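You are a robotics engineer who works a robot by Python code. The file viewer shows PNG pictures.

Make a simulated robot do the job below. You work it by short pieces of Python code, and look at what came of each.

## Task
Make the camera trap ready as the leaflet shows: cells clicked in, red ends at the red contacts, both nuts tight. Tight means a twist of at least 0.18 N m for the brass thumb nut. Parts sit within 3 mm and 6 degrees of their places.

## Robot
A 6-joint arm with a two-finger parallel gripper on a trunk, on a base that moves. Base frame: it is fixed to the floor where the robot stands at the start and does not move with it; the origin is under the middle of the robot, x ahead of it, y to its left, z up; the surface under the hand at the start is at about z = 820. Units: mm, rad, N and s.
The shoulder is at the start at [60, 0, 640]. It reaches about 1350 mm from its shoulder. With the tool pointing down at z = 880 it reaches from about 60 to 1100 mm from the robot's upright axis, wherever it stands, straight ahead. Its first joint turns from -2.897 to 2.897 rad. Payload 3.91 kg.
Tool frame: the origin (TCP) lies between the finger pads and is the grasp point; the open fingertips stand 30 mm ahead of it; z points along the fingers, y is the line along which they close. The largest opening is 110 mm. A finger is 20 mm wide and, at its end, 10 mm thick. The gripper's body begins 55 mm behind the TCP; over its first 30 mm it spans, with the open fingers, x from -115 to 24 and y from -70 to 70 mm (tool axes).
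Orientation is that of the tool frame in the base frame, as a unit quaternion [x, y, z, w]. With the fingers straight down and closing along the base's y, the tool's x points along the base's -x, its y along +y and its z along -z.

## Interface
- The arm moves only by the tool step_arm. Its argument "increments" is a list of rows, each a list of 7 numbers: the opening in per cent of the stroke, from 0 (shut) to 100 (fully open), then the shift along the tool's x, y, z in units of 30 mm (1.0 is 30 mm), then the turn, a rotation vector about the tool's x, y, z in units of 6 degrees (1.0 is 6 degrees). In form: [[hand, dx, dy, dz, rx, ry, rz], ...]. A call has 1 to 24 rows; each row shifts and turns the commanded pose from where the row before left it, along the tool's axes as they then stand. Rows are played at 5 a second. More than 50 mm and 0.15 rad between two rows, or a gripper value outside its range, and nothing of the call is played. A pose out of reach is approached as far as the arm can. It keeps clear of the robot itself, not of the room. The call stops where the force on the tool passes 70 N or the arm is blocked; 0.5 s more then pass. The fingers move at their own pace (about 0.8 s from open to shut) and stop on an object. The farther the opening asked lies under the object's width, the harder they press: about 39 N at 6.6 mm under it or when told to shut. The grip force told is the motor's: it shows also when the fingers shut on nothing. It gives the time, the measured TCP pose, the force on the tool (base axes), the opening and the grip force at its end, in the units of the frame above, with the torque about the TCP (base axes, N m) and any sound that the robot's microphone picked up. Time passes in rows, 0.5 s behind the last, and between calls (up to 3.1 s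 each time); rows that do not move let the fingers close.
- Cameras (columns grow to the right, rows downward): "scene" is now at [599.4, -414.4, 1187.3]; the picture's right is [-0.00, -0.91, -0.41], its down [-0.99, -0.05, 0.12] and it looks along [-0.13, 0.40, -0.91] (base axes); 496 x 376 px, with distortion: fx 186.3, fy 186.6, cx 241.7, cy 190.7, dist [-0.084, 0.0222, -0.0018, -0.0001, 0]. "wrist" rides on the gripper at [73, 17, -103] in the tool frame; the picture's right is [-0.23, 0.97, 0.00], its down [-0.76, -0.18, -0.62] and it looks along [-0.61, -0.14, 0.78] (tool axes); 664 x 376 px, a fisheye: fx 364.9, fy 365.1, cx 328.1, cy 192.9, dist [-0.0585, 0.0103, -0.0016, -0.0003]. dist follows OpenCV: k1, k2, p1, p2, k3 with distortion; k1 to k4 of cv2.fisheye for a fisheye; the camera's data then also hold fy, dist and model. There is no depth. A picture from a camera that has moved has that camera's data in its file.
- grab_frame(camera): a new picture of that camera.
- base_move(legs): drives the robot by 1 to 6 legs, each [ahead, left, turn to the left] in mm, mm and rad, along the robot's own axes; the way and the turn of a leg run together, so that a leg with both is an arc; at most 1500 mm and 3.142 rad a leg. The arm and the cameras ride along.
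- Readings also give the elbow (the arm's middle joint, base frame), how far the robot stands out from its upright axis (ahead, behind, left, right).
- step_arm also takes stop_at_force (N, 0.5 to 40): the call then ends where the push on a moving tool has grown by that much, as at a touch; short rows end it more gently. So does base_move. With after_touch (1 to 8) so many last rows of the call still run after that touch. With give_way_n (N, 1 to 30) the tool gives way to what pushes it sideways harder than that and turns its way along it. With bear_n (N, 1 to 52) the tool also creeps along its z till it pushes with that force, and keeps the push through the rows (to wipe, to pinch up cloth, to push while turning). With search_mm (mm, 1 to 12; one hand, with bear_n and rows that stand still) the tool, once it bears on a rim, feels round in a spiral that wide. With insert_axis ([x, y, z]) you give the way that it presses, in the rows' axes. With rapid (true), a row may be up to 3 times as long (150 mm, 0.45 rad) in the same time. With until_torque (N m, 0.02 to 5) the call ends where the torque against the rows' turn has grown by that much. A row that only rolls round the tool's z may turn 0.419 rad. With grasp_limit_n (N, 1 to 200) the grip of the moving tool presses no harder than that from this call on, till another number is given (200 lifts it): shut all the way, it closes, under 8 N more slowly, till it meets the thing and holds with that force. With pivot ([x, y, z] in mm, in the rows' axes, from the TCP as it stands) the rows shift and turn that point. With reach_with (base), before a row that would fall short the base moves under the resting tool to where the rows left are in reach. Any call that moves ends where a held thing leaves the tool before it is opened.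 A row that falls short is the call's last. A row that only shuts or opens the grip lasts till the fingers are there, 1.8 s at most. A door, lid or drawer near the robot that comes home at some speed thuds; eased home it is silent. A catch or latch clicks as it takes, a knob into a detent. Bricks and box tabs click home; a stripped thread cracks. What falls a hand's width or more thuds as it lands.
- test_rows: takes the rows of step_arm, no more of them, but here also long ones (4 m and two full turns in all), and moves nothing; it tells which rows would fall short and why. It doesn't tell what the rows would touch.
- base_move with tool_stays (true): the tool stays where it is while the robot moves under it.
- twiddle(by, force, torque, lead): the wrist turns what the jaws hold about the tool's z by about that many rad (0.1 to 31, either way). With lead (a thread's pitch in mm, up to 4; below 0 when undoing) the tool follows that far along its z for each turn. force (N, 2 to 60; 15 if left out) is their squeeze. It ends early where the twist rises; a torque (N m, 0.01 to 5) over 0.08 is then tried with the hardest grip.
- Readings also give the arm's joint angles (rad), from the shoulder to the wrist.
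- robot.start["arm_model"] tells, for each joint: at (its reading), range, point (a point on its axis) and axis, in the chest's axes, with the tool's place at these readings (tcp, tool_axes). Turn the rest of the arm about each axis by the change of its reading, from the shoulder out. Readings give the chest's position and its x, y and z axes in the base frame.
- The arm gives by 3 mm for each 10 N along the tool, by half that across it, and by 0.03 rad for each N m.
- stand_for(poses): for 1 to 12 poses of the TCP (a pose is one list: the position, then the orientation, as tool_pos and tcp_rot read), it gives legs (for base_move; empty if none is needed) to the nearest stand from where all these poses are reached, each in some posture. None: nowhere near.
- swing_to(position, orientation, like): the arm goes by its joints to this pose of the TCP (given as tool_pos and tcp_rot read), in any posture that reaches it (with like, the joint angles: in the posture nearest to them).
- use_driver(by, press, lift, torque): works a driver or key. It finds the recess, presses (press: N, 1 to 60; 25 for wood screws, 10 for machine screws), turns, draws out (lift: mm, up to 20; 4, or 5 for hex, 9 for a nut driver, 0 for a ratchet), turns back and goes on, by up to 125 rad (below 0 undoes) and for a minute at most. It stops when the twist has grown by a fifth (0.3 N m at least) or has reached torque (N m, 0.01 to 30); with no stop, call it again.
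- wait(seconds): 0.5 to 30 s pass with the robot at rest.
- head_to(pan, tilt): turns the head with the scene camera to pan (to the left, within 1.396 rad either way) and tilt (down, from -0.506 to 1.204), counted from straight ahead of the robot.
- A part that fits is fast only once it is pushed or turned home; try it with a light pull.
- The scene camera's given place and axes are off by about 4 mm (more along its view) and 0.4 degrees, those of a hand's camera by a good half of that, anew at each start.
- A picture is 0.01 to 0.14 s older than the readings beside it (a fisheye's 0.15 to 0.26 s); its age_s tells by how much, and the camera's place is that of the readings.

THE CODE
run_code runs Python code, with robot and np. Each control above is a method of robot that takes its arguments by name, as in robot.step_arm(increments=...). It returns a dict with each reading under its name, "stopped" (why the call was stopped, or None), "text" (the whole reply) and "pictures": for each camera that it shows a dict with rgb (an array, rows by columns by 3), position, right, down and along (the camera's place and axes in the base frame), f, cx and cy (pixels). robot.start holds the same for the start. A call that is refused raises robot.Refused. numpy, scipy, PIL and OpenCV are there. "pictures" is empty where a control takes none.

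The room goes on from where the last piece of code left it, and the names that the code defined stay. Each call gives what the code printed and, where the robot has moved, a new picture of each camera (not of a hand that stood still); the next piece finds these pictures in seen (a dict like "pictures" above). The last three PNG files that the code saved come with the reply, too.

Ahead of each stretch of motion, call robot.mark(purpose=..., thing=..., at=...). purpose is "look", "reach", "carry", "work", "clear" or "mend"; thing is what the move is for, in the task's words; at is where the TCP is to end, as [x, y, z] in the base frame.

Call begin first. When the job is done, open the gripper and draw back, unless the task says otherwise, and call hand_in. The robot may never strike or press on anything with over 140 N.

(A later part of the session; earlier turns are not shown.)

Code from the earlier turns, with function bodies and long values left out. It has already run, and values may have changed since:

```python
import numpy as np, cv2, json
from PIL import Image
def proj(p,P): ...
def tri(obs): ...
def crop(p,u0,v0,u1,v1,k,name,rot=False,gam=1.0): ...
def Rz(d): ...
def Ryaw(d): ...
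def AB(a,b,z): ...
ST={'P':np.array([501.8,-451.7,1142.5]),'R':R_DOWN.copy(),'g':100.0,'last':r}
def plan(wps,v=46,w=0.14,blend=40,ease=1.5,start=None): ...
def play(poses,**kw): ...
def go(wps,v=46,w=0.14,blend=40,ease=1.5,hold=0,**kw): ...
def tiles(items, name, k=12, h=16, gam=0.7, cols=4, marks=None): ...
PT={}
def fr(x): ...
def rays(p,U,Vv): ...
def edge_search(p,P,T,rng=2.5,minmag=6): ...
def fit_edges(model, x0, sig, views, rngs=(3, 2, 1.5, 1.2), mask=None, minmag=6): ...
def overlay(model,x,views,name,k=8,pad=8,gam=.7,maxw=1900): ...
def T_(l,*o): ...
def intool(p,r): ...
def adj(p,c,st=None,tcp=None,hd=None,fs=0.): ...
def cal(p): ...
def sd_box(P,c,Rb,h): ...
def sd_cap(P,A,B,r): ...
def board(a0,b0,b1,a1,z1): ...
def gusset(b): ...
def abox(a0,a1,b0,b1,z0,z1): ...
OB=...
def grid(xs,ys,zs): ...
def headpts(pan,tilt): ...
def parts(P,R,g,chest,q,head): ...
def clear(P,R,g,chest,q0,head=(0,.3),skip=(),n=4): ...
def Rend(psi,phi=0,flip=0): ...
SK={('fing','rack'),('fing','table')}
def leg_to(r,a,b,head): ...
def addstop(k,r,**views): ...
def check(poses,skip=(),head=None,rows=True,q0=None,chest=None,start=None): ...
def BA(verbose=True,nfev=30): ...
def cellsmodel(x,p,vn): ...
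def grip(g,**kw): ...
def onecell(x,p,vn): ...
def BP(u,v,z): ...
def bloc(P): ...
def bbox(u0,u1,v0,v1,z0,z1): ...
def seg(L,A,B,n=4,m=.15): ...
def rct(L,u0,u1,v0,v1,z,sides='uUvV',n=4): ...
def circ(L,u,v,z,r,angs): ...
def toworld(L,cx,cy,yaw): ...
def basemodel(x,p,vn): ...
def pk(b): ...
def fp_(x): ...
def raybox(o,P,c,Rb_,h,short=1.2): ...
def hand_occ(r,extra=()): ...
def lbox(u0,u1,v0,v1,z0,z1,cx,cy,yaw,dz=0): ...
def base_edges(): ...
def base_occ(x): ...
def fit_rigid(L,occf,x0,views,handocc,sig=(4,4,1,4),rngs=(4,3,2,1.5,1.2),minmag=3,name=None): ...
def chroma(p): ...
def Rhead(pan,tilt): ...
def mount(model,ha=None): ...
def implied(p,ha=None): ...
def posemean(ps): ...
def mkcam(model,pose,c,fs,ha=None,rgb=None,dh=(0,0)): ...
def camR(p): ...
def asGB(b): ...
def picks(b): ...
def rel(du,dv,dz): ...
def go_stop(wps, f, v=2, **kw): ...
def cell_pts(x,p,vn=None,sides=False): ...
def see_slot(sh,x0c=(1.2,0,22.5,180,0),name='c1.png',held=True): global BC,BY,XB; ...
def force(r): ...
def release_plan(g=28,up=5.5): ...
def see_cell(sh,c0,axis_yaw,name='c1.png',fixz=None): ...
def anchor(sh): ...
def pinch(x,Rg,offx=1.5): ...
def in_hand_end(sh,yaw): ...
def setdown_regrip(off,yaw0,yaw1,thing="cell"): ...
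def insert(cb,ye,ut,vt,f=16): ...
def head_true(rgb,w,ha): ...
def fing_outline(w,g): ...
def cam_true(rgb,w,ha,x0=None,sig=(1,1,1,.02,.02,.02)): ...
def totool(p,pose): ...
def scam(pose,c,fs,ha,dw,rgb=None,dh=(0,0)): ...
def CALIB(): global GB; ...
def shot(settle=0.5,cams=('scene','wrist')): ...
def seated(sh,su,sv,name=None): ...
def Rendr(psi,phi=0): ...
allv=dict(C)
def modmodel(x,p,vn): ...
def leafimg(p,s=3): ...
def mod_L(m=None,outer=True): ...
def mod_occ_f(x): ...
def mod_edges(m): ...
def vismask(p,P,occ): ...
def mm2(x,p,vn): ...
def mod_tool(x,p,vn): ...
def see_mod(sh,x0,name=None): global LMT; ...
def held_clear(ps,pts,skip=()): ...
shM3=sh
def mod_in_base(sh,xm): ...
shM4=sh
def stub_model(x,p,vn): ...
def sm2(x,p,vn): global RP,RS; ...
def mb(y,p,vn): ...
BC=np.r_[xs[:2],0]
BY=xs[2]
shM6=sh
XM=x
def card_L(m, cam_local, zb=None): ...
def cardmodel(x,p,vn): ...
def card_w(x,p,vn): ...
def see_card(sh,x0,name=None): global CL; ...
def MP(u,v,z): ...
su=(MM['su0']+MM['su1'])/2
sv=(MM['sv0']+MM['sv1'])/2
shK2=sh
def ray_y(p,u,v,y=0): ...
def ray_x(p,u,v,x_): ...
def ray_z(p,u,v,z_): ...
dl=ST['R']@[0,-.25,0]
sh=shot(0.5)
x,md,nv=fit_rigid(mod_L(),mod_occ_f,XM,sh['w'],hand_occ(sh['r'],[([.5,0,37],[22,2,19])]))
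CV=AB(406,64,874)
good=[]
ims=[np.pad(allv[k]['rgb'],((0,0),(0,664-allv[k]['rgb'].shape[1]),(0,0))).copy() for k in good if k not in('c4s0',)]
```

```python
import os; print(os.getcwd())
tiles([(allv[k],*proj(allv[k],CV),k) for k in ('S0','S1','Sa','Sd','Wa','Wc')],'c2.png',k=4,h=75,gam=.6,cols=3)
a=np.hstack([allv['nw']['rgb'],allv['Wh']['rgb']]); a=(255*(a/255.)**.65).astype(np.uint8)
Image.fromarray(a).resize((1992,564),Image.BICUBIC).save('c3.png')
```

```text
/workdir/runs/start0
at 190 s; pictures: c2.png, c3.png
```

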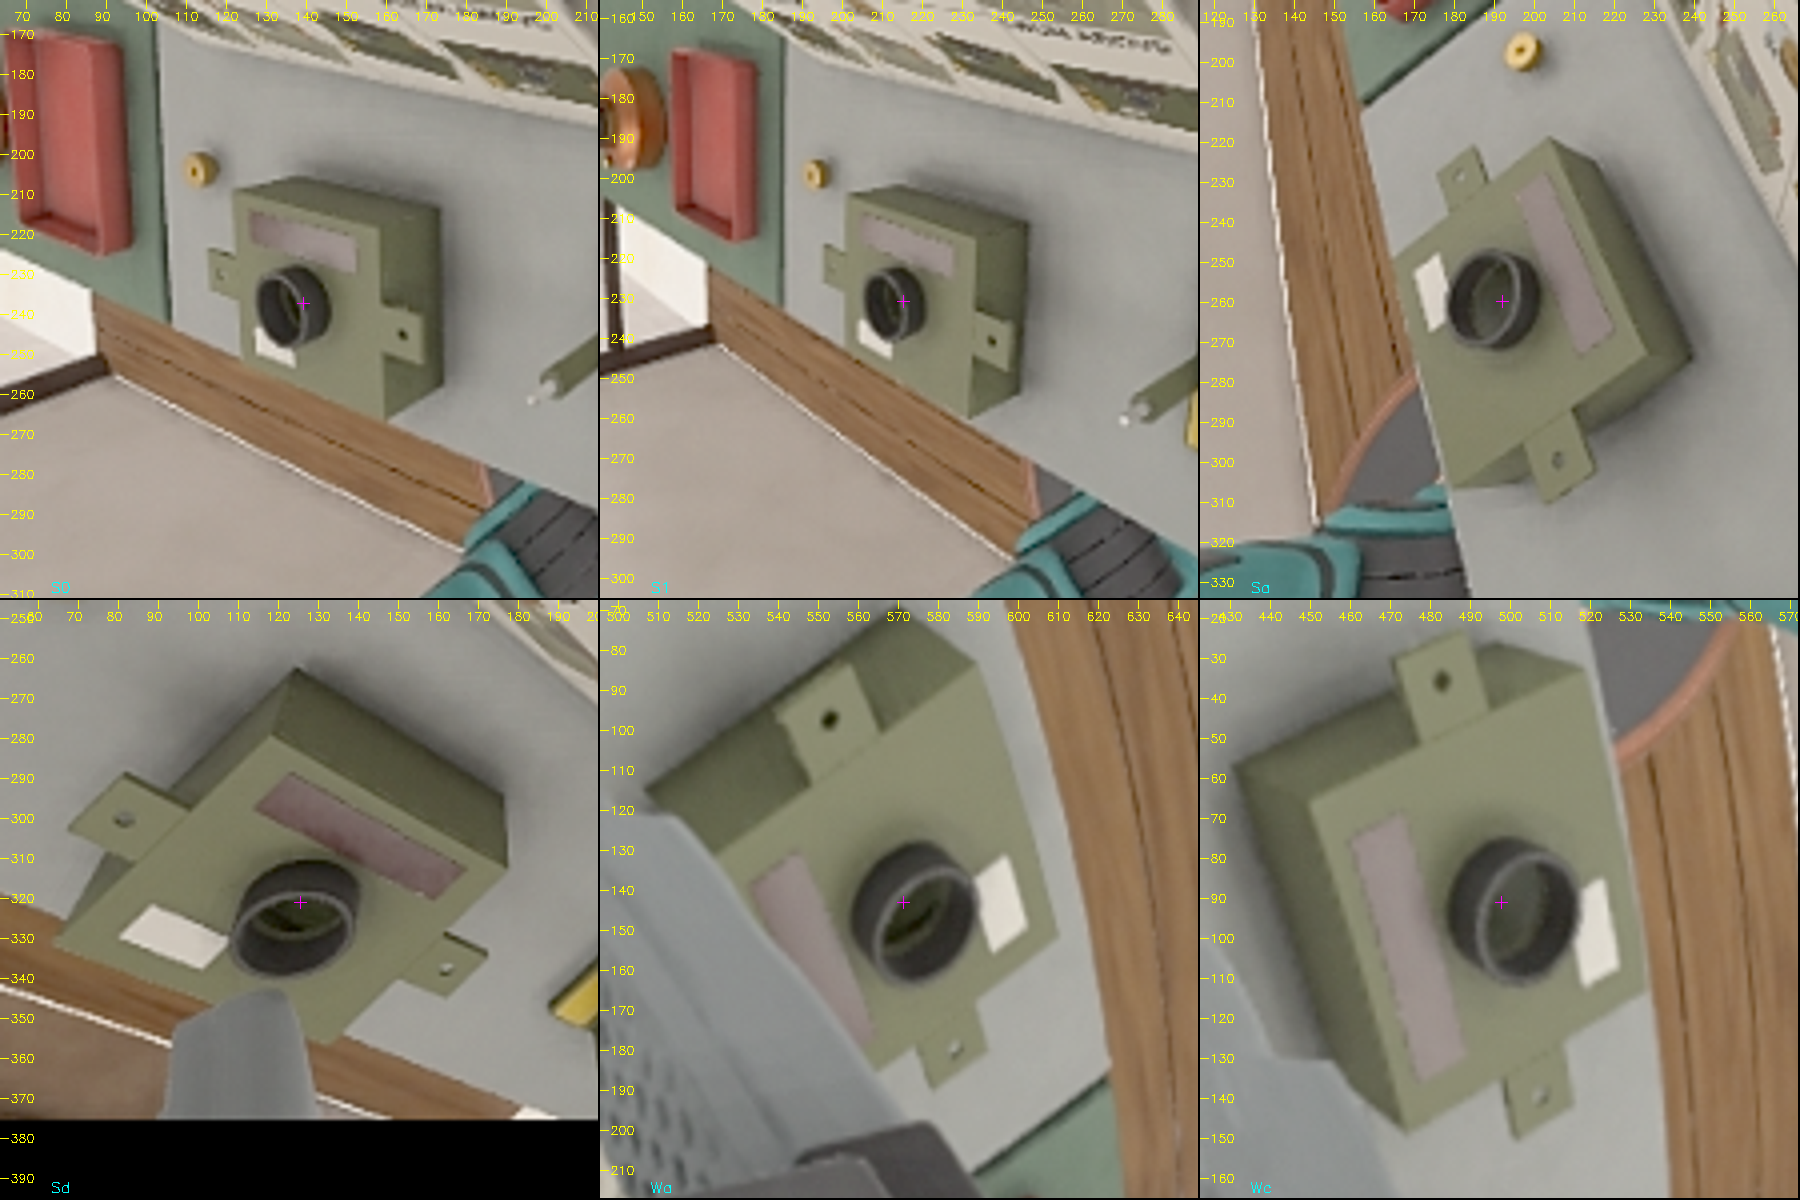

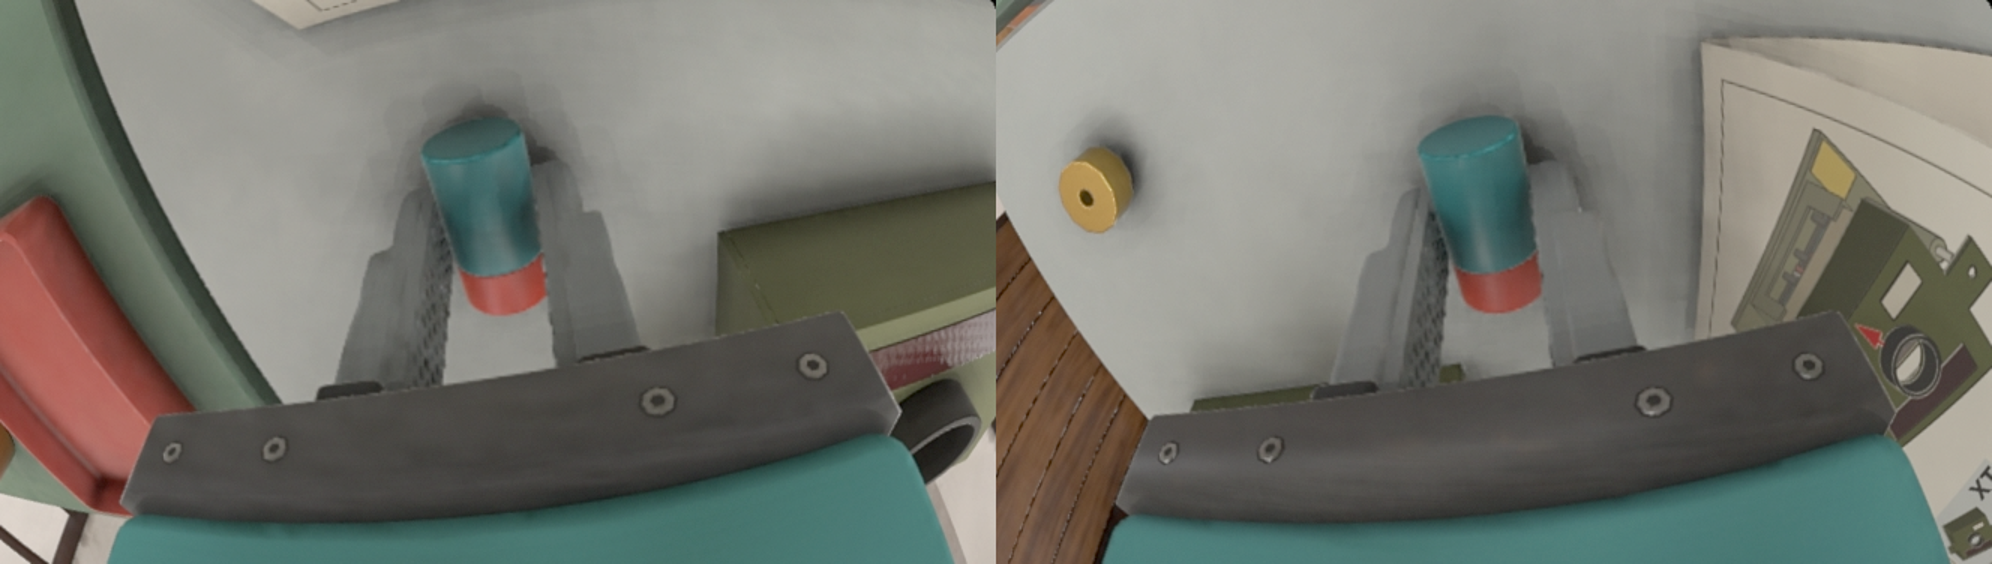

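```python
Q={}
for nm,obs in dict(
 FL=[('S0',122,209.5),('S1',201,204),('Sa',204,219),('Sd',119.5,280),('Wc',474,148.5)],
 FR=[('S0',158,218.5),('S1',233,214.5),('Sa',228.5,273),('Sd',177.5,312),('Wc',450,65.5)],
 NR=[('S0',159.5,266.5),('S1',231.5,260),('Sa',179.5,306),('Wa',589.5,82),('Wc',518.5,32)],
 NL=[('Sd',64,331.5),('Wa',609.5,151),('Wc',534,113)],
 bFR=[('S0',173.5,213.5),('S1',246.5,211),('Sa',239.5,274),('Sd',176.5,294.5),('Wa',507,114.5),('Wc',430.5,57)],
 eL1=[('Sd',82,289),('Sa',184.5,221),('Wa',578.5,189),('Wc',502,150)],
 eL2=[('Sd',67.5,303),('Sa',175.5,227.5),('Wa',592.5,179.5),('Wc',516,143)],
 ring=[('S0',135.3,238.7),('S1',211.8,232.3),('Sa',187.8,260),('Sd',123.5,329),('Wa',577,147.3),('Wc',504.7,93.7)]).items():
    X,e_=tri([(allv[k],u,v) for k,u,v in obs]); Q[nm]=X
    cc=(PT['earL']+PT['earR'])/2; print(nm,X.round(1),(Rz(3.3)@(X-cc)).round(1),e_)
```

```text
FL [480.3  79.5 874.8] [65.6 68.1  0.8] [[-0.5, -0.2], [0.3, 0.3], [0.1, 0.1], [-0.2, 0.0], [-0.3, -0.0]]
FR [472.  -58.6 873.6] [ 65.3 -70.2  -0.3] [[-0.0, -0.1], [0.5, 0.5], [-0.2, -0.4], [0.0, 0.5], [-0.9, 0.9]]
NR [341.4 -49.8 871.9] [-65.5 -68.9  -2.1] [[0.4, 0.3], [0.3, 0.4], [0.1, 0.4], [0.0, 1.5], [-0.1, 0.9]]
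NL [350.9  88.8 873.5] [-64.1  70.   -0.5] [[-0.1, -0.1], [-0.1, 0.5], [0.1, -0.5]]
bFR [471.7 -58.5 821.1] [ 65.  -70.1 -52.9] [[-0.1, 0.1], [0.2, 0.5], [0.2, 0.3], [-0.2, -0.0], [-0.5, 1.0], [-0.1, 0.4]]
eL1 [431.7 116.4 872.5] [ 15.  102.2  -1.5] [[-1.0, 0.7], [0.4, 0.1], [0.0, 0.4], [-0.4, -0.2]]
eL2 [401.7 118.7 874.4] [-15.1 102.8   0.4] [[-0.7, 0.1], [0.1, 0.2], [-0.2, 1.0], [0.0, -0.9]]
ring [409.6  14.5 888.1] [-1.1 -0.8 14.1] [[-0.3, 0.9], [-0.1, 0.3], [-0.0, -0.3], [0.5, -0.7], [-0.5, 0.3], [-0.6, -0.0]]
at 190 s; pictures: none, as the robot has not moved
```

```python
VN=['cx','cy','yaw','zt','hu','hv','ew','ev','ez','ro','ri','rz','wu0','wu1','wv','bu0','bu1','bv0','bv1','hr','pv']
def cov_L(m,camloc=None):
    L=[]; hu,hv,ew,ev,ez=m['hu'],m['hv'],m['ew'],m['ev'],m['ez']
    for s_ in (1,-1):
        seg(L,[s_*hu,-hv,0],[s_*hu,hv,0],14,.05)
        for t in (1,-1):
            seg(L,[t*(ew+3),s_*hv,0],[t*hu,s_*hv,0],5,.1); seg(L,[t*ew,s_*hv,ez],[t*ew,s_*ev,ez],5,.15)
        seg(L,[-ew,s_*ev,ez],[ew,s_*ev,ez],5,.15)
        circ(L,0,s_*m['pv'],ez,m['hr'],np.arange(0,360,45))
    for (u0,u1,v0,v1,n1) in ((m['wu0'],m['wu1'],-m['wv'],m['wv'],10),(m['bu0'],m['bu1'],m['bv0'],m['bv1'],5)):
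        for u in (u0,u1): seg(L,[u,v0,.5],[u,v1,.5],n1)
        for v in (v0,v1): seg(L,[u0,v,.5],[u1,v,.5],3,.25)
    n0=len(L)
    circ(L,0,0,m['rz'],m['ro'],np.arange(0,360,15)); circ(L,0,0,m['rz'],m['ri'],np.arange(0,360,15))
    return np.array(L)
def covmodel(x,p,vn):
    m=dict(zip(VN,x)); L=cov_L(m)
    if vn in VISC: L=L[VISC[vn]]
    P,T=toworld(L,*x[:3]); return P+[0,0,x[3]],T
cc=(PT['earL']+PT['earR'])/2
for nm,obs in dict(w1=[('Sd',123,288.5),('Wc',478,136)],w2=[('Sd',114,297.5),('Wc',489,129.5)],b1=[('Sd',89,322),('Wc',518.5,112.5)],b2=[('Sd',101,338),('Wc',523.5,85)]).items():
    X,e_=tri([(allv[k],u,v) for k,u,v in obs]); print(nm,(Rz(3.3)@(X-cc)).round(1))
x0=[cc[0],cc[1],-3.3,873.8,65,69.3,15,102.5,0,24,21,15,28,52,50,-50,-30,14,50,3.5,88.8]
vw={k:allv[k] for k in ('S0','S1','Sa','Sd','Wa','Wc')}; VISC={}
P,T=covmodel(np.array(x0),None,'')
for vn,p in vw.items():
    v=vismask(p,P,[lbox(-19,19,-19,19,0,14,cc[0],cc[1],0,874)]); v[-48:]=True; VISC[vn]=v
xv,sd,md=fit_edges(covmodel,x0,[3]*len(VN),vw,rngs=(2.5,2,1.5,1.2),minmag=3); VM=dict(zip(VN,xv))
print({k:(round(float(v),1)) for k,v in VM.items()},md); overlay(covmodel,xv,vw,'c2.png',k=5,gam=.6)
```

```text
w1 [53.8 51.6  0.2]
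w2 [32.  51.4  0.8]
b1 [-29.   51.3   2.1]
b2 [-49.8  11.4   1.4]
{'cx': 410.7, 'cy': 15.1, 'yaw': -3.4, 'zt': 874.5, 'hu': 65.2, 'hv': 70.8, 'ew': 16.2, 'ev': 104.0, 'ez': -1.2, 'ro': 25.7, 'ri': 22.0, 'rz': 17.9, 'wu0': 31.7, 'wu1': 54.2, 'wv': 51.2, 'bu0': -50.0, 'bu1': -30.1, 'bv0': 11.8, 'bv1': 52.1, 'hr': 3.2, 'pv': 88.1} 0.18997167886594726
at 190 s; pictures: c2.png
```

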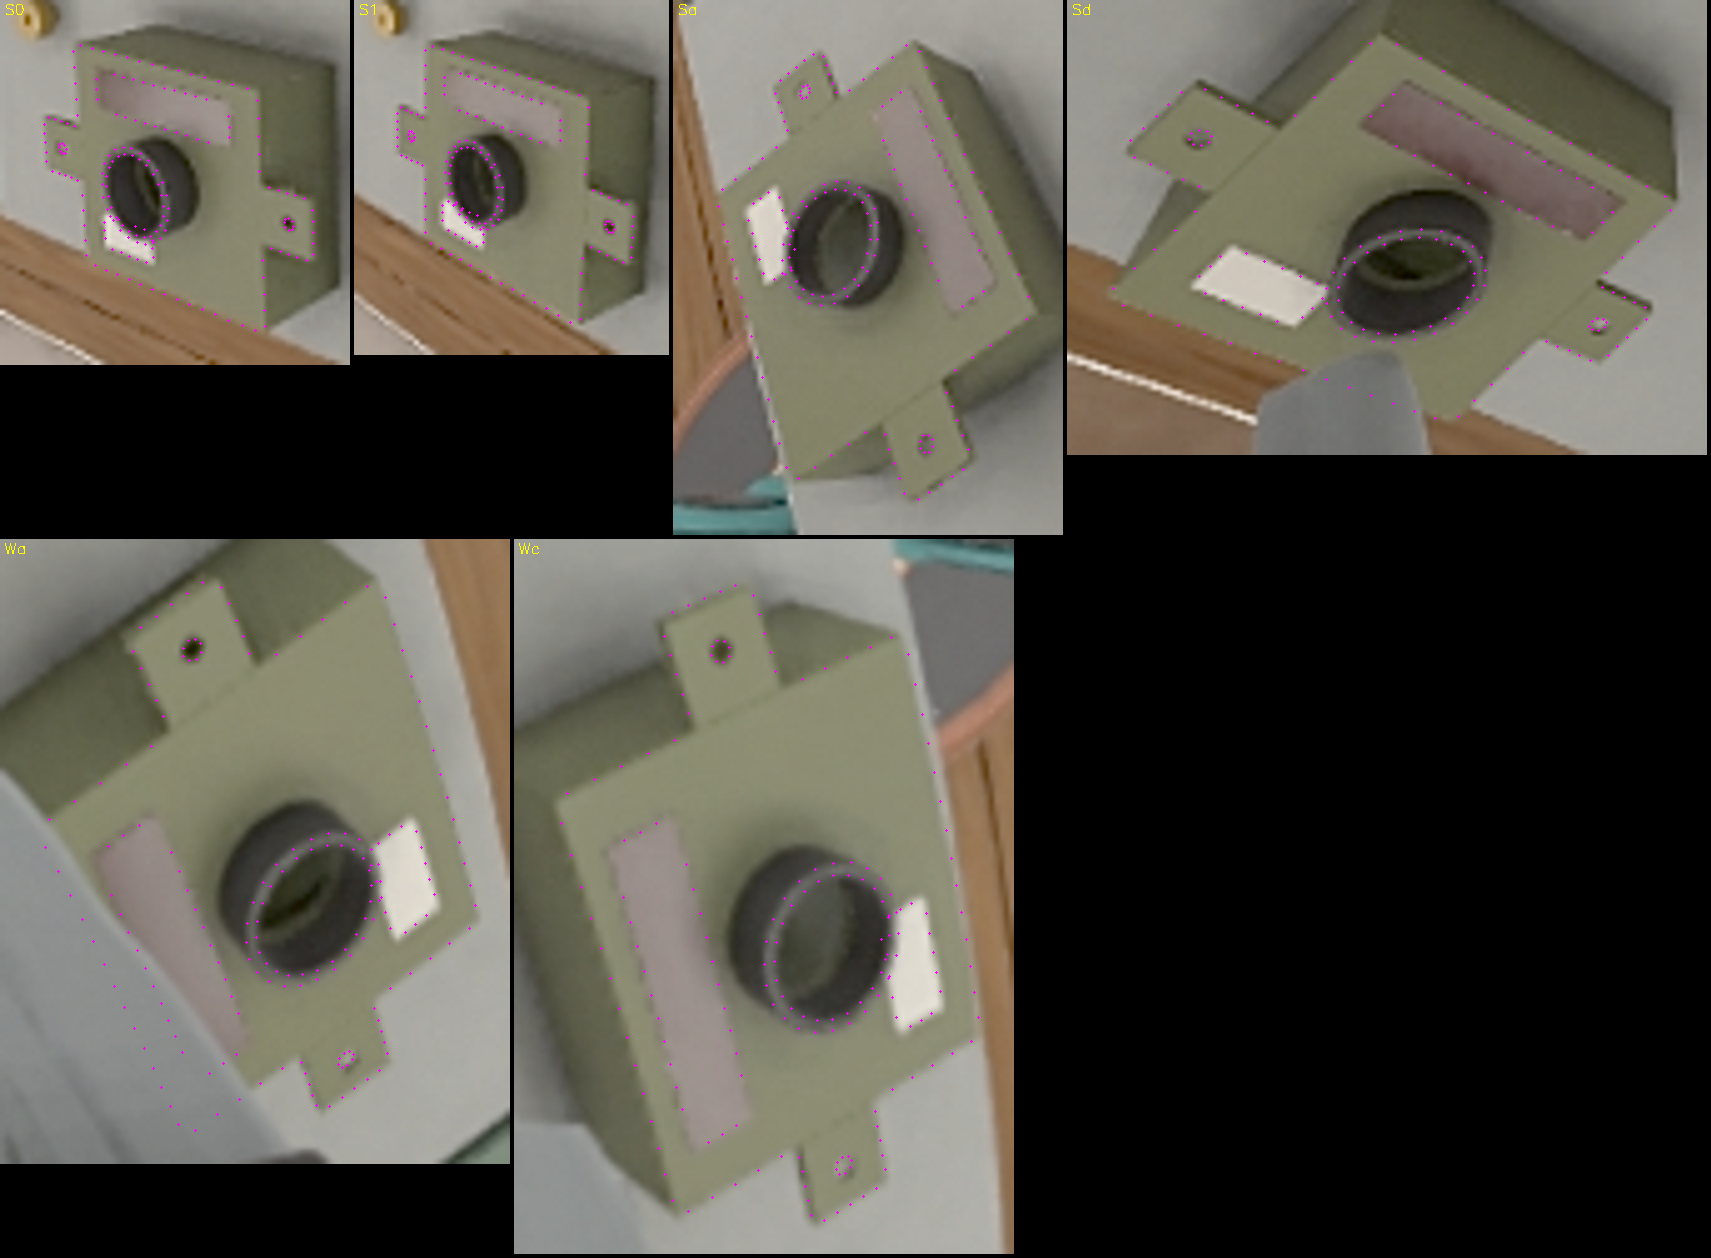

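```python
P0=ST['P'].copy()
robot.mark(purpose='clear',thing='memory card',at=(P0+[0,0,48]).round().tolist())
grip(11)
r=go([(P0+[0,0,48],None)],v=30,ease=1)
sh=shot(0.6); shK4=sh
x,md,nv=fit_rigid(mod_L(),mod_occ_f,XM,sh['w'],hand_occ(sh['r'])); print(x,md,nv); XM=x
xk=see_card(sh,np.r_[MP(su,sv,0)[:2],XM[2],903.7],'c1.png'); print(Rz(-XM[2])@(np.r_[xk[:2],xk[3]]-np.r_[XM[:2],XM[3]]),su,sv)
OB['card2']=bbox(-41,-35,-57,-12,885,905); OB['card']=abox(545,598,-338,-270,820,838)
CC=np.array([VM['cx'],VM['cy'],0]); Rv=Ryaw(VM['yaw']); Pv=CC+[0,0,935]; P0=ST['P'].copy()
ps=plan([(np.r_[P0[:2]*.8+CC[:2]*.2,992],Ryaw(-75),25),(np.r_[P0[:2]*.45+CC[:2]*.55,992],Ryaw(-38),61),(CC+[0,0,975],Rv,61),(Pv,Rv,61)],blend=[40,60,35])
check(ps,SK); print([bloc(p[0]).round().tolist() for p in ps])
```

```text
t 190.5 stop: None | pos [ 371.8 -330.5  923.1] ab [ 408.5 -283.9  923.1] err [-0.5 -1.7 -1.7] [-0.08 -0.08  0.06] | F [-0.3, -0.1, 0.6] T [-0.03, -0.01, -0.02] | w 12.3 gf 0.1 | q [0.4, -0.145, 0.0, 1.99, -0.002, 1.293, 2.468]
   > mean force: [0.19, 0.23, -0.05]
   > joints allow a turn about the tool's z of: [0.524, -5.411]
t 191.6 stop: None | pos [ 371.9 -331.2  971.3] ab [ 408.7 -284.6  971.3] err [-0.4 -2.4 -1.5] [-0.08 -0.08  0.06] | F [0.3, -0.3, 0.1] T [-0.01, 0.01, 0.01] | w 12.3 gf 0.0 | q [0.4, -0.159, 0.0, 1.915, -0.002, 1.382, 2.468]
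   > joints allow a turn about the tool's z of: [0.524, -5.411]
[ 412.13277065 -298.82263041   -4.82537969  886.03084514] 0.21612703808000025 {'scene': 89, 'wrist': 60}
[ 371.62 -329.78   -5.27  904.56] [0.04 0.11 0.15 0.24] 0.273904055418166
[-37.76737325 -34.25441444  18.53177059] -37.823097723504205 -34.21649669197286
14 rows; joint margin 0.53 q end [0.14 0.37 0.   1.35 0.   1.42 1.13] | [(19.9, 'fing', 'hood', 13), (30.0, 'fing', 'ears', 13), (30.0, 'fing', 'cover', 13), (36.5, 'fing', 'studL', 4), (38.4, 'fing', 'lens', 0), (40.4, 'fing', 'card2', 0)]
   test: every row is in reach
[[-39.0, -24.0, 975.0], [-38.0, -0.0, 982.0], [-37.0, 26.0, 988.0], [-36.0, 52.0, 991.0], [-36.0, 78.0, 992.0], [-35.0, 103.0, 992.0], [-34.0, 129.0, 992.0], [-33.0, 157.0, 990.0], [-33.0, 188.0, 988.0], [-32.0, 222.0, 985.0], [-31.0, 257.0, 981.0], [-30.0, 292.0, 976.0], [-29.0, 313.0, 950.0], [-29.0, 313.0, 935.0]]
at 192 s; pictures: scene, wrist, c1.png
```

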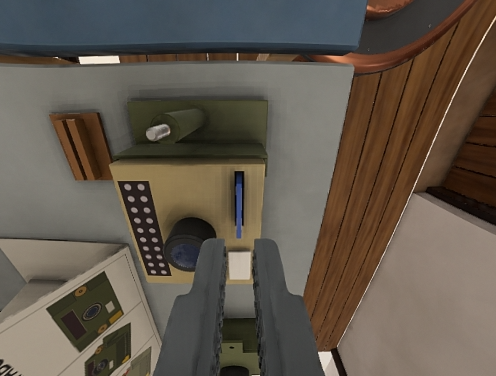

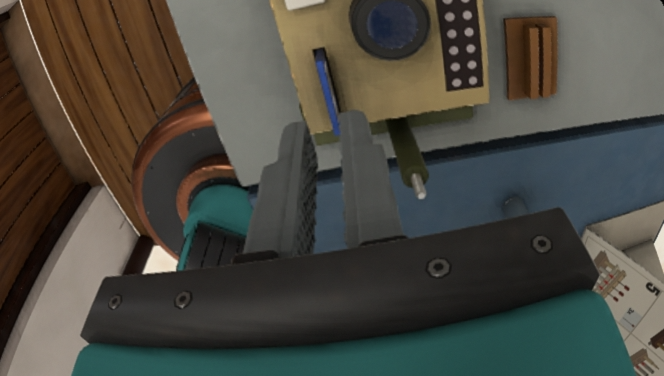

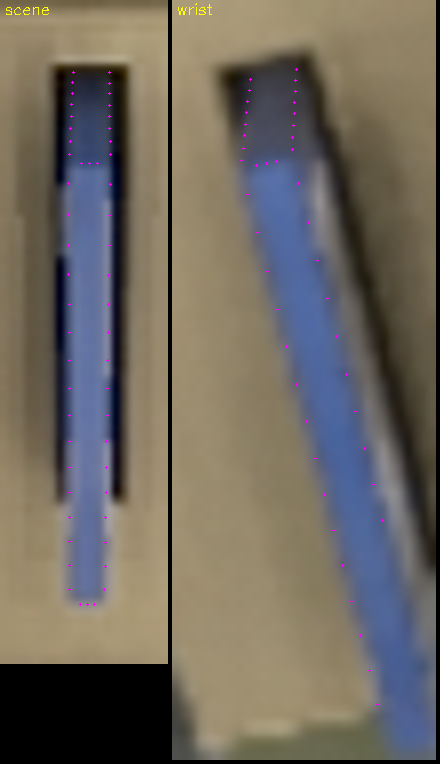

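```python
robot.mark(purpose='reach',thing='cover',at=Pv.round().tolist())
r=play(ps)
sh=shot(0.6); shV1=sh
vw=sh['w']; VISC={}; P,T=covmodel(xv,None,'')
for vn,p in vw.items():
    v=vismask(p,P,[lbox(-22,22,-22,22,0,17,xv[0],xv[1],0,xv[3])]); v[-48:]=True; VISC[vn]=v&vismask(p,P,hand_occ(sh['r']))
xv2,sd,md=fit_edges(covmodel,xv,[2]*len(VN),vw,rngs=(4,3,2,1.5,1.2),minmag=3); VM2=dict(zip(VN,xv2))
print({k:(round(float(v),1),round(float(s_),2)) for k,v,s_ in zip(VN,xv2,sd)},md); overlay(covmodel,xv2,vw,'c1.png',k=3,gam=.6,maxw=1000); print(sh['pose'][0])
```

```text
t 195.6 stop: None | pos [410.7  14.3 934.8] ab [406.1  63.1 934.8] err [-0.  -0.8 -0.2] [ 0.11 -0.12 -0.1 ] | F [0.3, 0.0, 0.7] T [0.02, 0.03, -0.02] | w 66.2 gf 0.1 | q [0.136, 0.358, 0.0, 1.363, -0.002, 1.414, 1.136]
   > joints allow a turn about the tool's z of: [1.745, -4.014]
{'cx': (410.9, 0.03), 'cy': (14.9, 0.03), 'yaw': (-3.3, 0.02), 'zt': (873.5, 0.09), 'hu': (65.1, 0.08), 'hv': (71.0, 0.09), 'ew': (16.9, 0.05), 'ev': (103.9, 0.09), 'ez': (-1.2, 0.12), 'ro': (26.2, 0.05), 'ri': (22.5, 0.03), 'rz': (17.7, 0.11), 'wu0': (31.1, 0.08), 'wu1': (55.1, 0.06), 'wv': (52.1, 0.11), 'bu0': (-50.6, 0.21), 'bu1': (-29.9, 0.08), 'bv0': (12.1, 0.1), 'bv1': (52.2, 0.15), 'hr': (3.1, 0.06), 'pv': (89.2, 0.12)} 0.18596069242616015
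[410.66490799  14.17365687 933.7388586 ]
at 196 s; pictures: scene, wrist, c1.png
```

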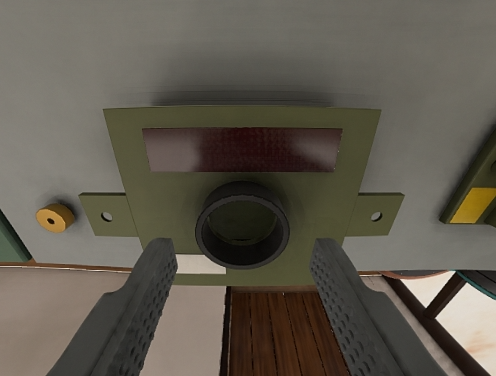

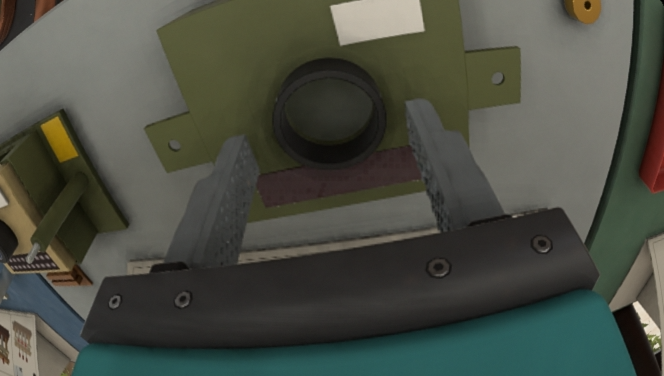

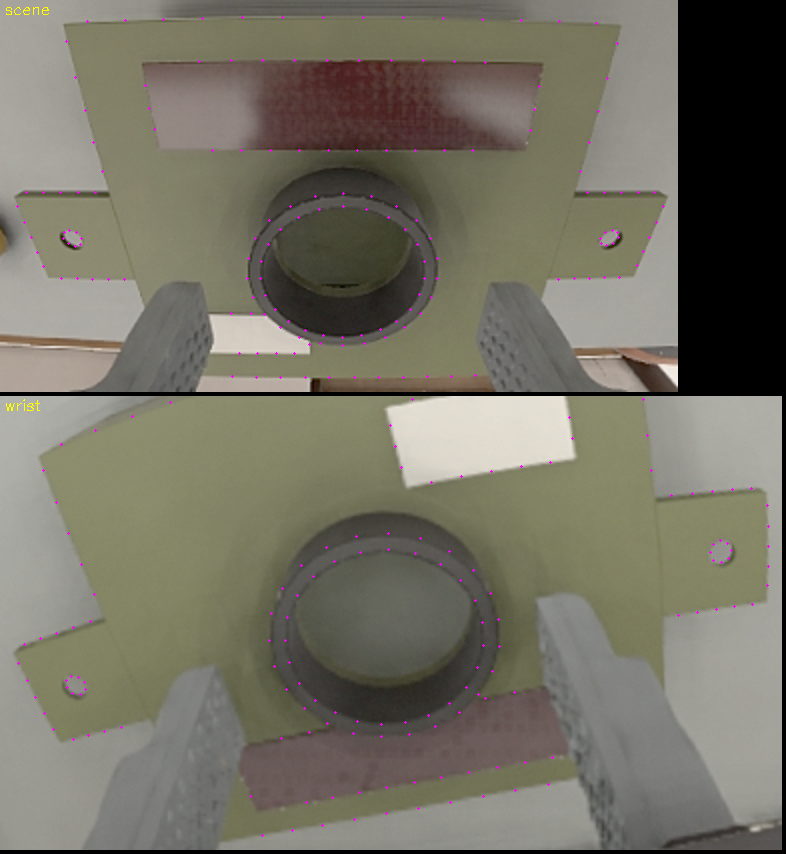

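```python
VM=VM2; xv=xv2
tgt=np.array([VM['cx'],VM['cy'],VM['zt']+32.2]); d=tgt-sh['pose'][0]; print(d)
robot.mark(purpose='reach',thing='cover',at=tgt.round().tolist())
r=go([(ST['P']+d,None,56)],v=14,ease=1)
r=grip(20,grasp_limit_n=40)
sh=shot(0.5); shV2=sh
Ts=sh['t']['scene']; Tw=sh['t']['wrist']
def covw(p,u,v): return proj(p,np.array([u,v,32.2]))
tiles([(Ts,*covw(Ts,0,88.8),'sL'),(Ts,*covw(Ts,0,-88.8),'sR'),(Tw,*covw(Tw,0,88.8),'wL'),(Tw,*covw(Tw,0,-88.8),'wR')],'c1.png',k=14,h=16,gam=.6)
```

```text
[  0.21570171   0.69662012 -28.03849379]
t 197.4 stop: None | pos [411.4  13.1 905.9] ab [406.9  62.  905.9] err [ 0.4 -2.6 -1.1] [ 0.11 -0.   -0.22] | F [-0.2, -0.2, 1.1] T [0.03, 0.04, 0.02] | w 62.5 gf 0.0 | q [0.136, 0.363, 0.0, 1.405, -0.002, 1.367, 1.136]
   > joints allow a turn about the tool's z of: [1.745, -4.014]
t 198.0 stop: None | pos [411.8  14.7 905.4] ab [407.1  63.6 905.4] err [ 0.8 -1.  -1.6] [ 0.11 -0.   -0.22] | F [-0.4, 1.1, 2.4] T [-0.42, 0.12, -0.07] | w 50.0 gf 38.5 | q [0.136, 0.365, 0.0, 1.403, -0.002, 1.368, 1.136]
   > mean force: [-0.52, 0.03, 0.95]
   > joints allow a turn about the tool's z of: [1.745, -4.014]
at 199 s; pictures: scene, wrist, c1.png
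```

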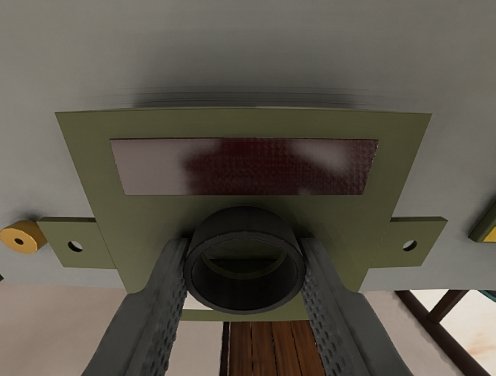

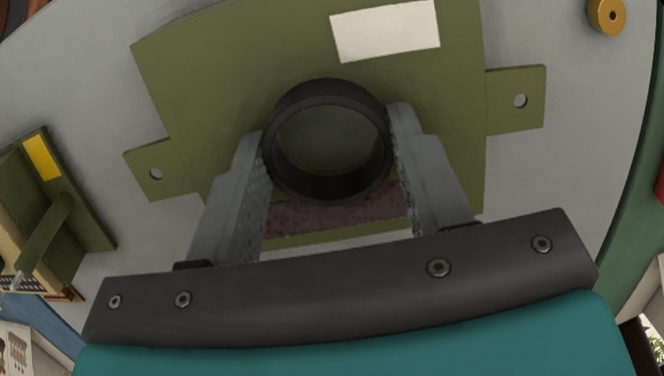

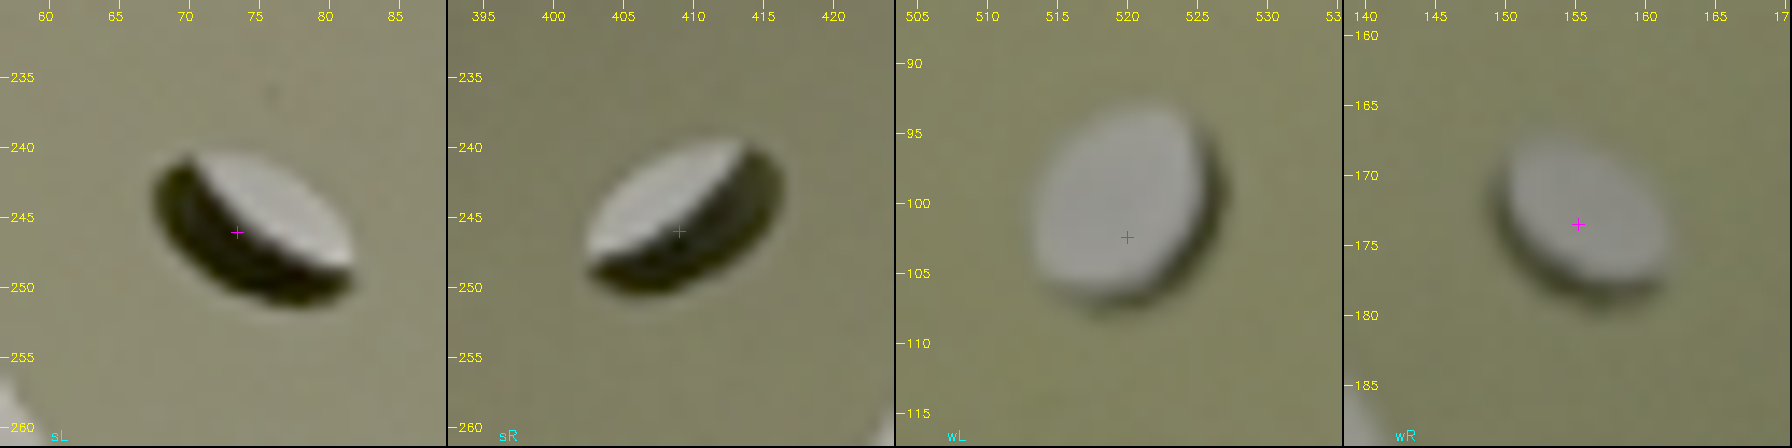

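```python
def hole_model(x,p,vn):
    L=[]
    for c in (x[0:3],x[3:6]): circ(L,c[0],c[1],c[2],x[6],np.arange(0,360,15))
    L=np.array(L); return L[:,:3],L[:,3:]
def see_holes(sh,x0,name=None):
    x,sd,md=fit_edges(hole_model,x0,[2]*6+[.5],sh['t'],rngs=(2,1.5,1.2),minmag=3)
    if name: tiles([(p,*proj(p,c),vn) for vn,p in sh['t'].items() for c in (x[0:3],x[3:6])],name,k=14,h=16,gam=.6)
    print('holes',x.round(2).tolist(),sd.round(2).tolist(),round(md,2)); return x
xo=see_holes(sh,np.array([.5,88.5,32.2,0,-89,32.2,3.7]))
OB_cov={k:OB.pop(k) for k in ('cover','ears','hood')}
covpts=np.r_[grid([-65,-30,0,30,65],[-71,71],[32,60,86]),grid([-65,65],[-35,0,35],[32,60,86]),grid([-17,0,17],[-104,-89,89,104],[35.5])]
P0=ST['P'].copy(); Rb=Ryaw(BY); Pb=np.r_[BC[:2],967]+[0,1.2,0]
ps=plan([(P0+[0,-25,128],None),(np.r_[Pb[:2],1036],Rb),(Pb,Rb)],blend=[60,16],v=36,ease=2)
check(ps,SK); held_clear(ps[:-2],covpts,('table',)); print([bloc(p[0]).round().tolist() for p in ps])
```

```text
holes [0.5, 88.79, 32.74, -0.33, -88.96, 32.37, 3.74] [0.05, 0.1, 0.07, 0.06, 0.09, 0.07, 0.03] 0.14
15 rows; joint margin 0.45 q end [ 0.42 -0.07  0.    1.84  0.    1.37  0.87] | [(30.0, 'fing', 'lens', 14), (40.5, 'fing', 'card2', 14), (52.0, 'fing', 'mod', 14), (66.2, 'fing', 'studL', 14), (68.6, 'fing', 'studR', 14), (77.0, 'fing', 'cells', 14)]
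   test: every row is in reach
held: [(14.8, 'studL', 12), (17.2, 'studR', 12), (17.9, 'card2', 12), (32.5, 'mod', 12), (42.7, 'lens', 9), (45.7, 'wallR', 12)]
[[-29.0, 312.0, 916.0], [-28.0, 306.0, 942.0], [-28.0, 300.0, 977.0], [-27.0, 286.0, 1010.0], [-24.0, 258.0, 1031.0], [-21.0, 223.0, 1035.0], [-17.0, 187.0, 1035.0], [-14.0, 152.0, 1035.0], [-11.0, 116.0, 1036.0], [-7.0, 81.0, 1036.0], [-4.0, 45.0, 1036.0], [-1.0, 10.0, 1035.0], [-0.0, 1.0, 1003.0], [-0.0, 1.0, 976.0], [-0.0, 1.0, 967.0]]
at 199 s; pictures: scene, wrist
```

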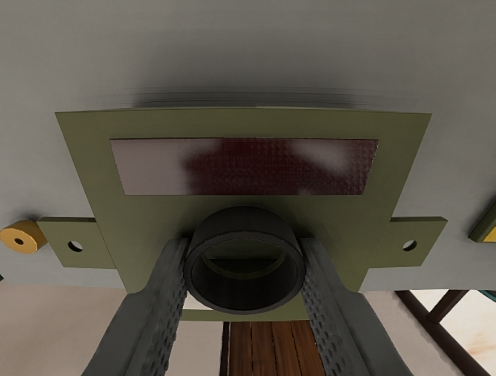

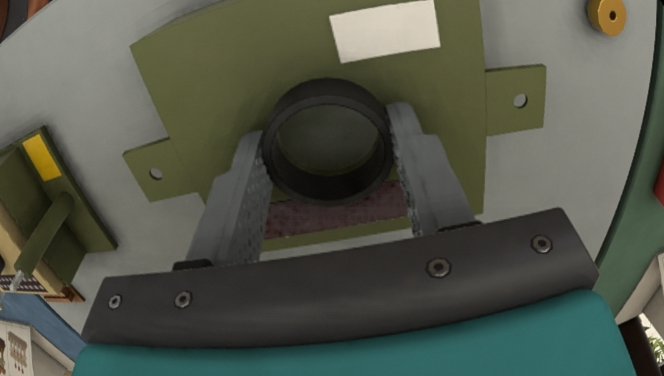

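```python
dy=np.degrees(np.arctan2(xo[0]-xo[3],xo[1]-xo[4])); print('in-hand yaw',dy)
Rb=Ryaw(BY-dy*0)
Pb=np.r_[BC[:2],1018]+[0,1.2,0]
ps=plan([(P0+[0,-25,128],None),(np.r_[Pb[:2],1036],Rb),(Pb,Rb)],blend=[60,16],v=36,ease=2)
held_clear(ps,covpts,('table',))
robot.mark(purpose='carry',thing='cover',at=[float(BC[0]),float(BC[1]),945])
r=play(ps)
sh=shot(0.6); shV3=sh; xo=see_holes(sh,xo); print(force(sh['r']))
def holes_in_base(sh,xo,pose=None):
    P,R=pose or sh['pose']; a,b=bloc(P+R@xo[:3]),bloc(P+R@xo[3:6]); c=(a+b)/2; ye=-np.degrees(np.arctan2(a[0]-b[0],a[1]-b[1]))
    print('holes in base',a.round(2),b.round(2),'centre',c.round(2),'yaw',round(ye,2)); return c,ye
c,ye=holes_in_base(sh,xo)
```

```text
in-hand yaw 0.26723447884992574
held: [(16.9, 'studL', 13), (19.1, 'studR', 13), (30.3, 'card2', 13), (42.7, 'lens', 9), (47.6, 'mod', 13), (61.1, 'wallR', 13)]
t 201.8 stop: None | pos [ 414.1 -300.5 1017.1] ab [ 446.9 -249.1 1017.1] err [ 0.4 -2.9 -0.9] [0.24 0.22 0.17] | F [0.1, -0.3, -4.4] T [0.0, -0.01, 0.01] | w 50.2 gf 38.9 | q [0.421, -0.079, 0.0, 1.754, 0.007, 1.461, 0.869]
   > joints allow a turn about the tool's z of: [2.094, -3.84]
holes [0.53, 88.76, 32.72, -0.21, -89.03, 32.27, 3.72] [0.06, 0.1, 0.07, 0.05, 0.07, 0.06, 0.03] 0.11
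[ 0.18  0.27 -4.84]
holes in base [-3.1000e-01  8.7660e+01  9.8395e+02] [ 9.6000e-01 -9.0130e+01  9.8341e+02] centre [ 3.2000e-01 -1.2300e+00  9.8368e+02] yaw 0.41
at 202 s; pictures: scene, wrist
```

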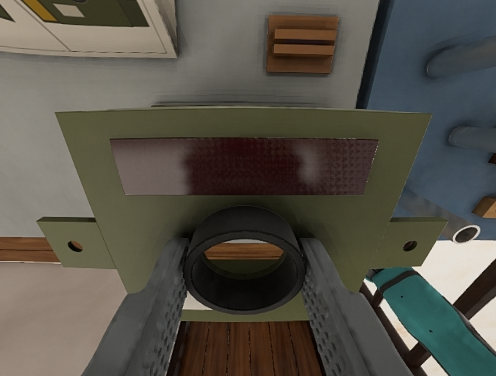

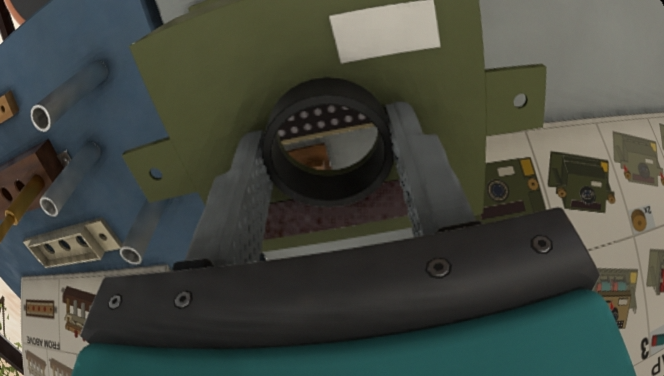

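```python
r=go([(rel(-c[0],-c[1],933.3-c[2]),Rz(-ye)@ST['R'])],v=22,ease=1.2)
sh=shot(0.6); shV4=sh; xo=see_holes(sh,xo); print(force(sh['r'])); c,ye=holes_in_base(sh,xo)
a=np.vstack([np.hstack([s_['w']['scene']['rgb'],s_['w']['wrist']['rgb']]) for s_ in (shM6,shV4)]); a=(255*(a/255.)**.7).astype(np.uint8)
Image.fromarray(a).resize((1856,1203),Image.BICUBIC).save('c1.png')
```

```text
t 203.6 stop: None | pos [ 413.5 -298.   965.1] ab [ 446.  -246.7  965.1] err [ 0.  -1.7 -2.5] [ 0.33 -0.36  0.01] | F [-0.1, -0.8, -4.0] T [0.0, 0.03, -0.02] | w 50.2 gf 39.1 | q [0.415, -0.073, 0.0, 1.843, 0.0, 1.363, 0.883]
   > joints allow a turn about the tool's z of: [2.094, -3.84]
holes [0.52, 88.71, 32.73, -0.24, -89.02, 32.38, 3.79] [0.05, 0.09, 0.06, 0.05, 0.07, 0.07, 0.03] 0.11
[-0.13 -0.04 -4.4 ]
holes in base [-3.8000e-01  8.9550e+01  9.3282e+02] [-8.6000e-01 -8.8180e+01  9.3213e+02] centre [-6.2000e-01  6.8000e-01  9.3248e+02] yaw -0.15
at 204 s; pictures: scene, wrist, c1.png
```

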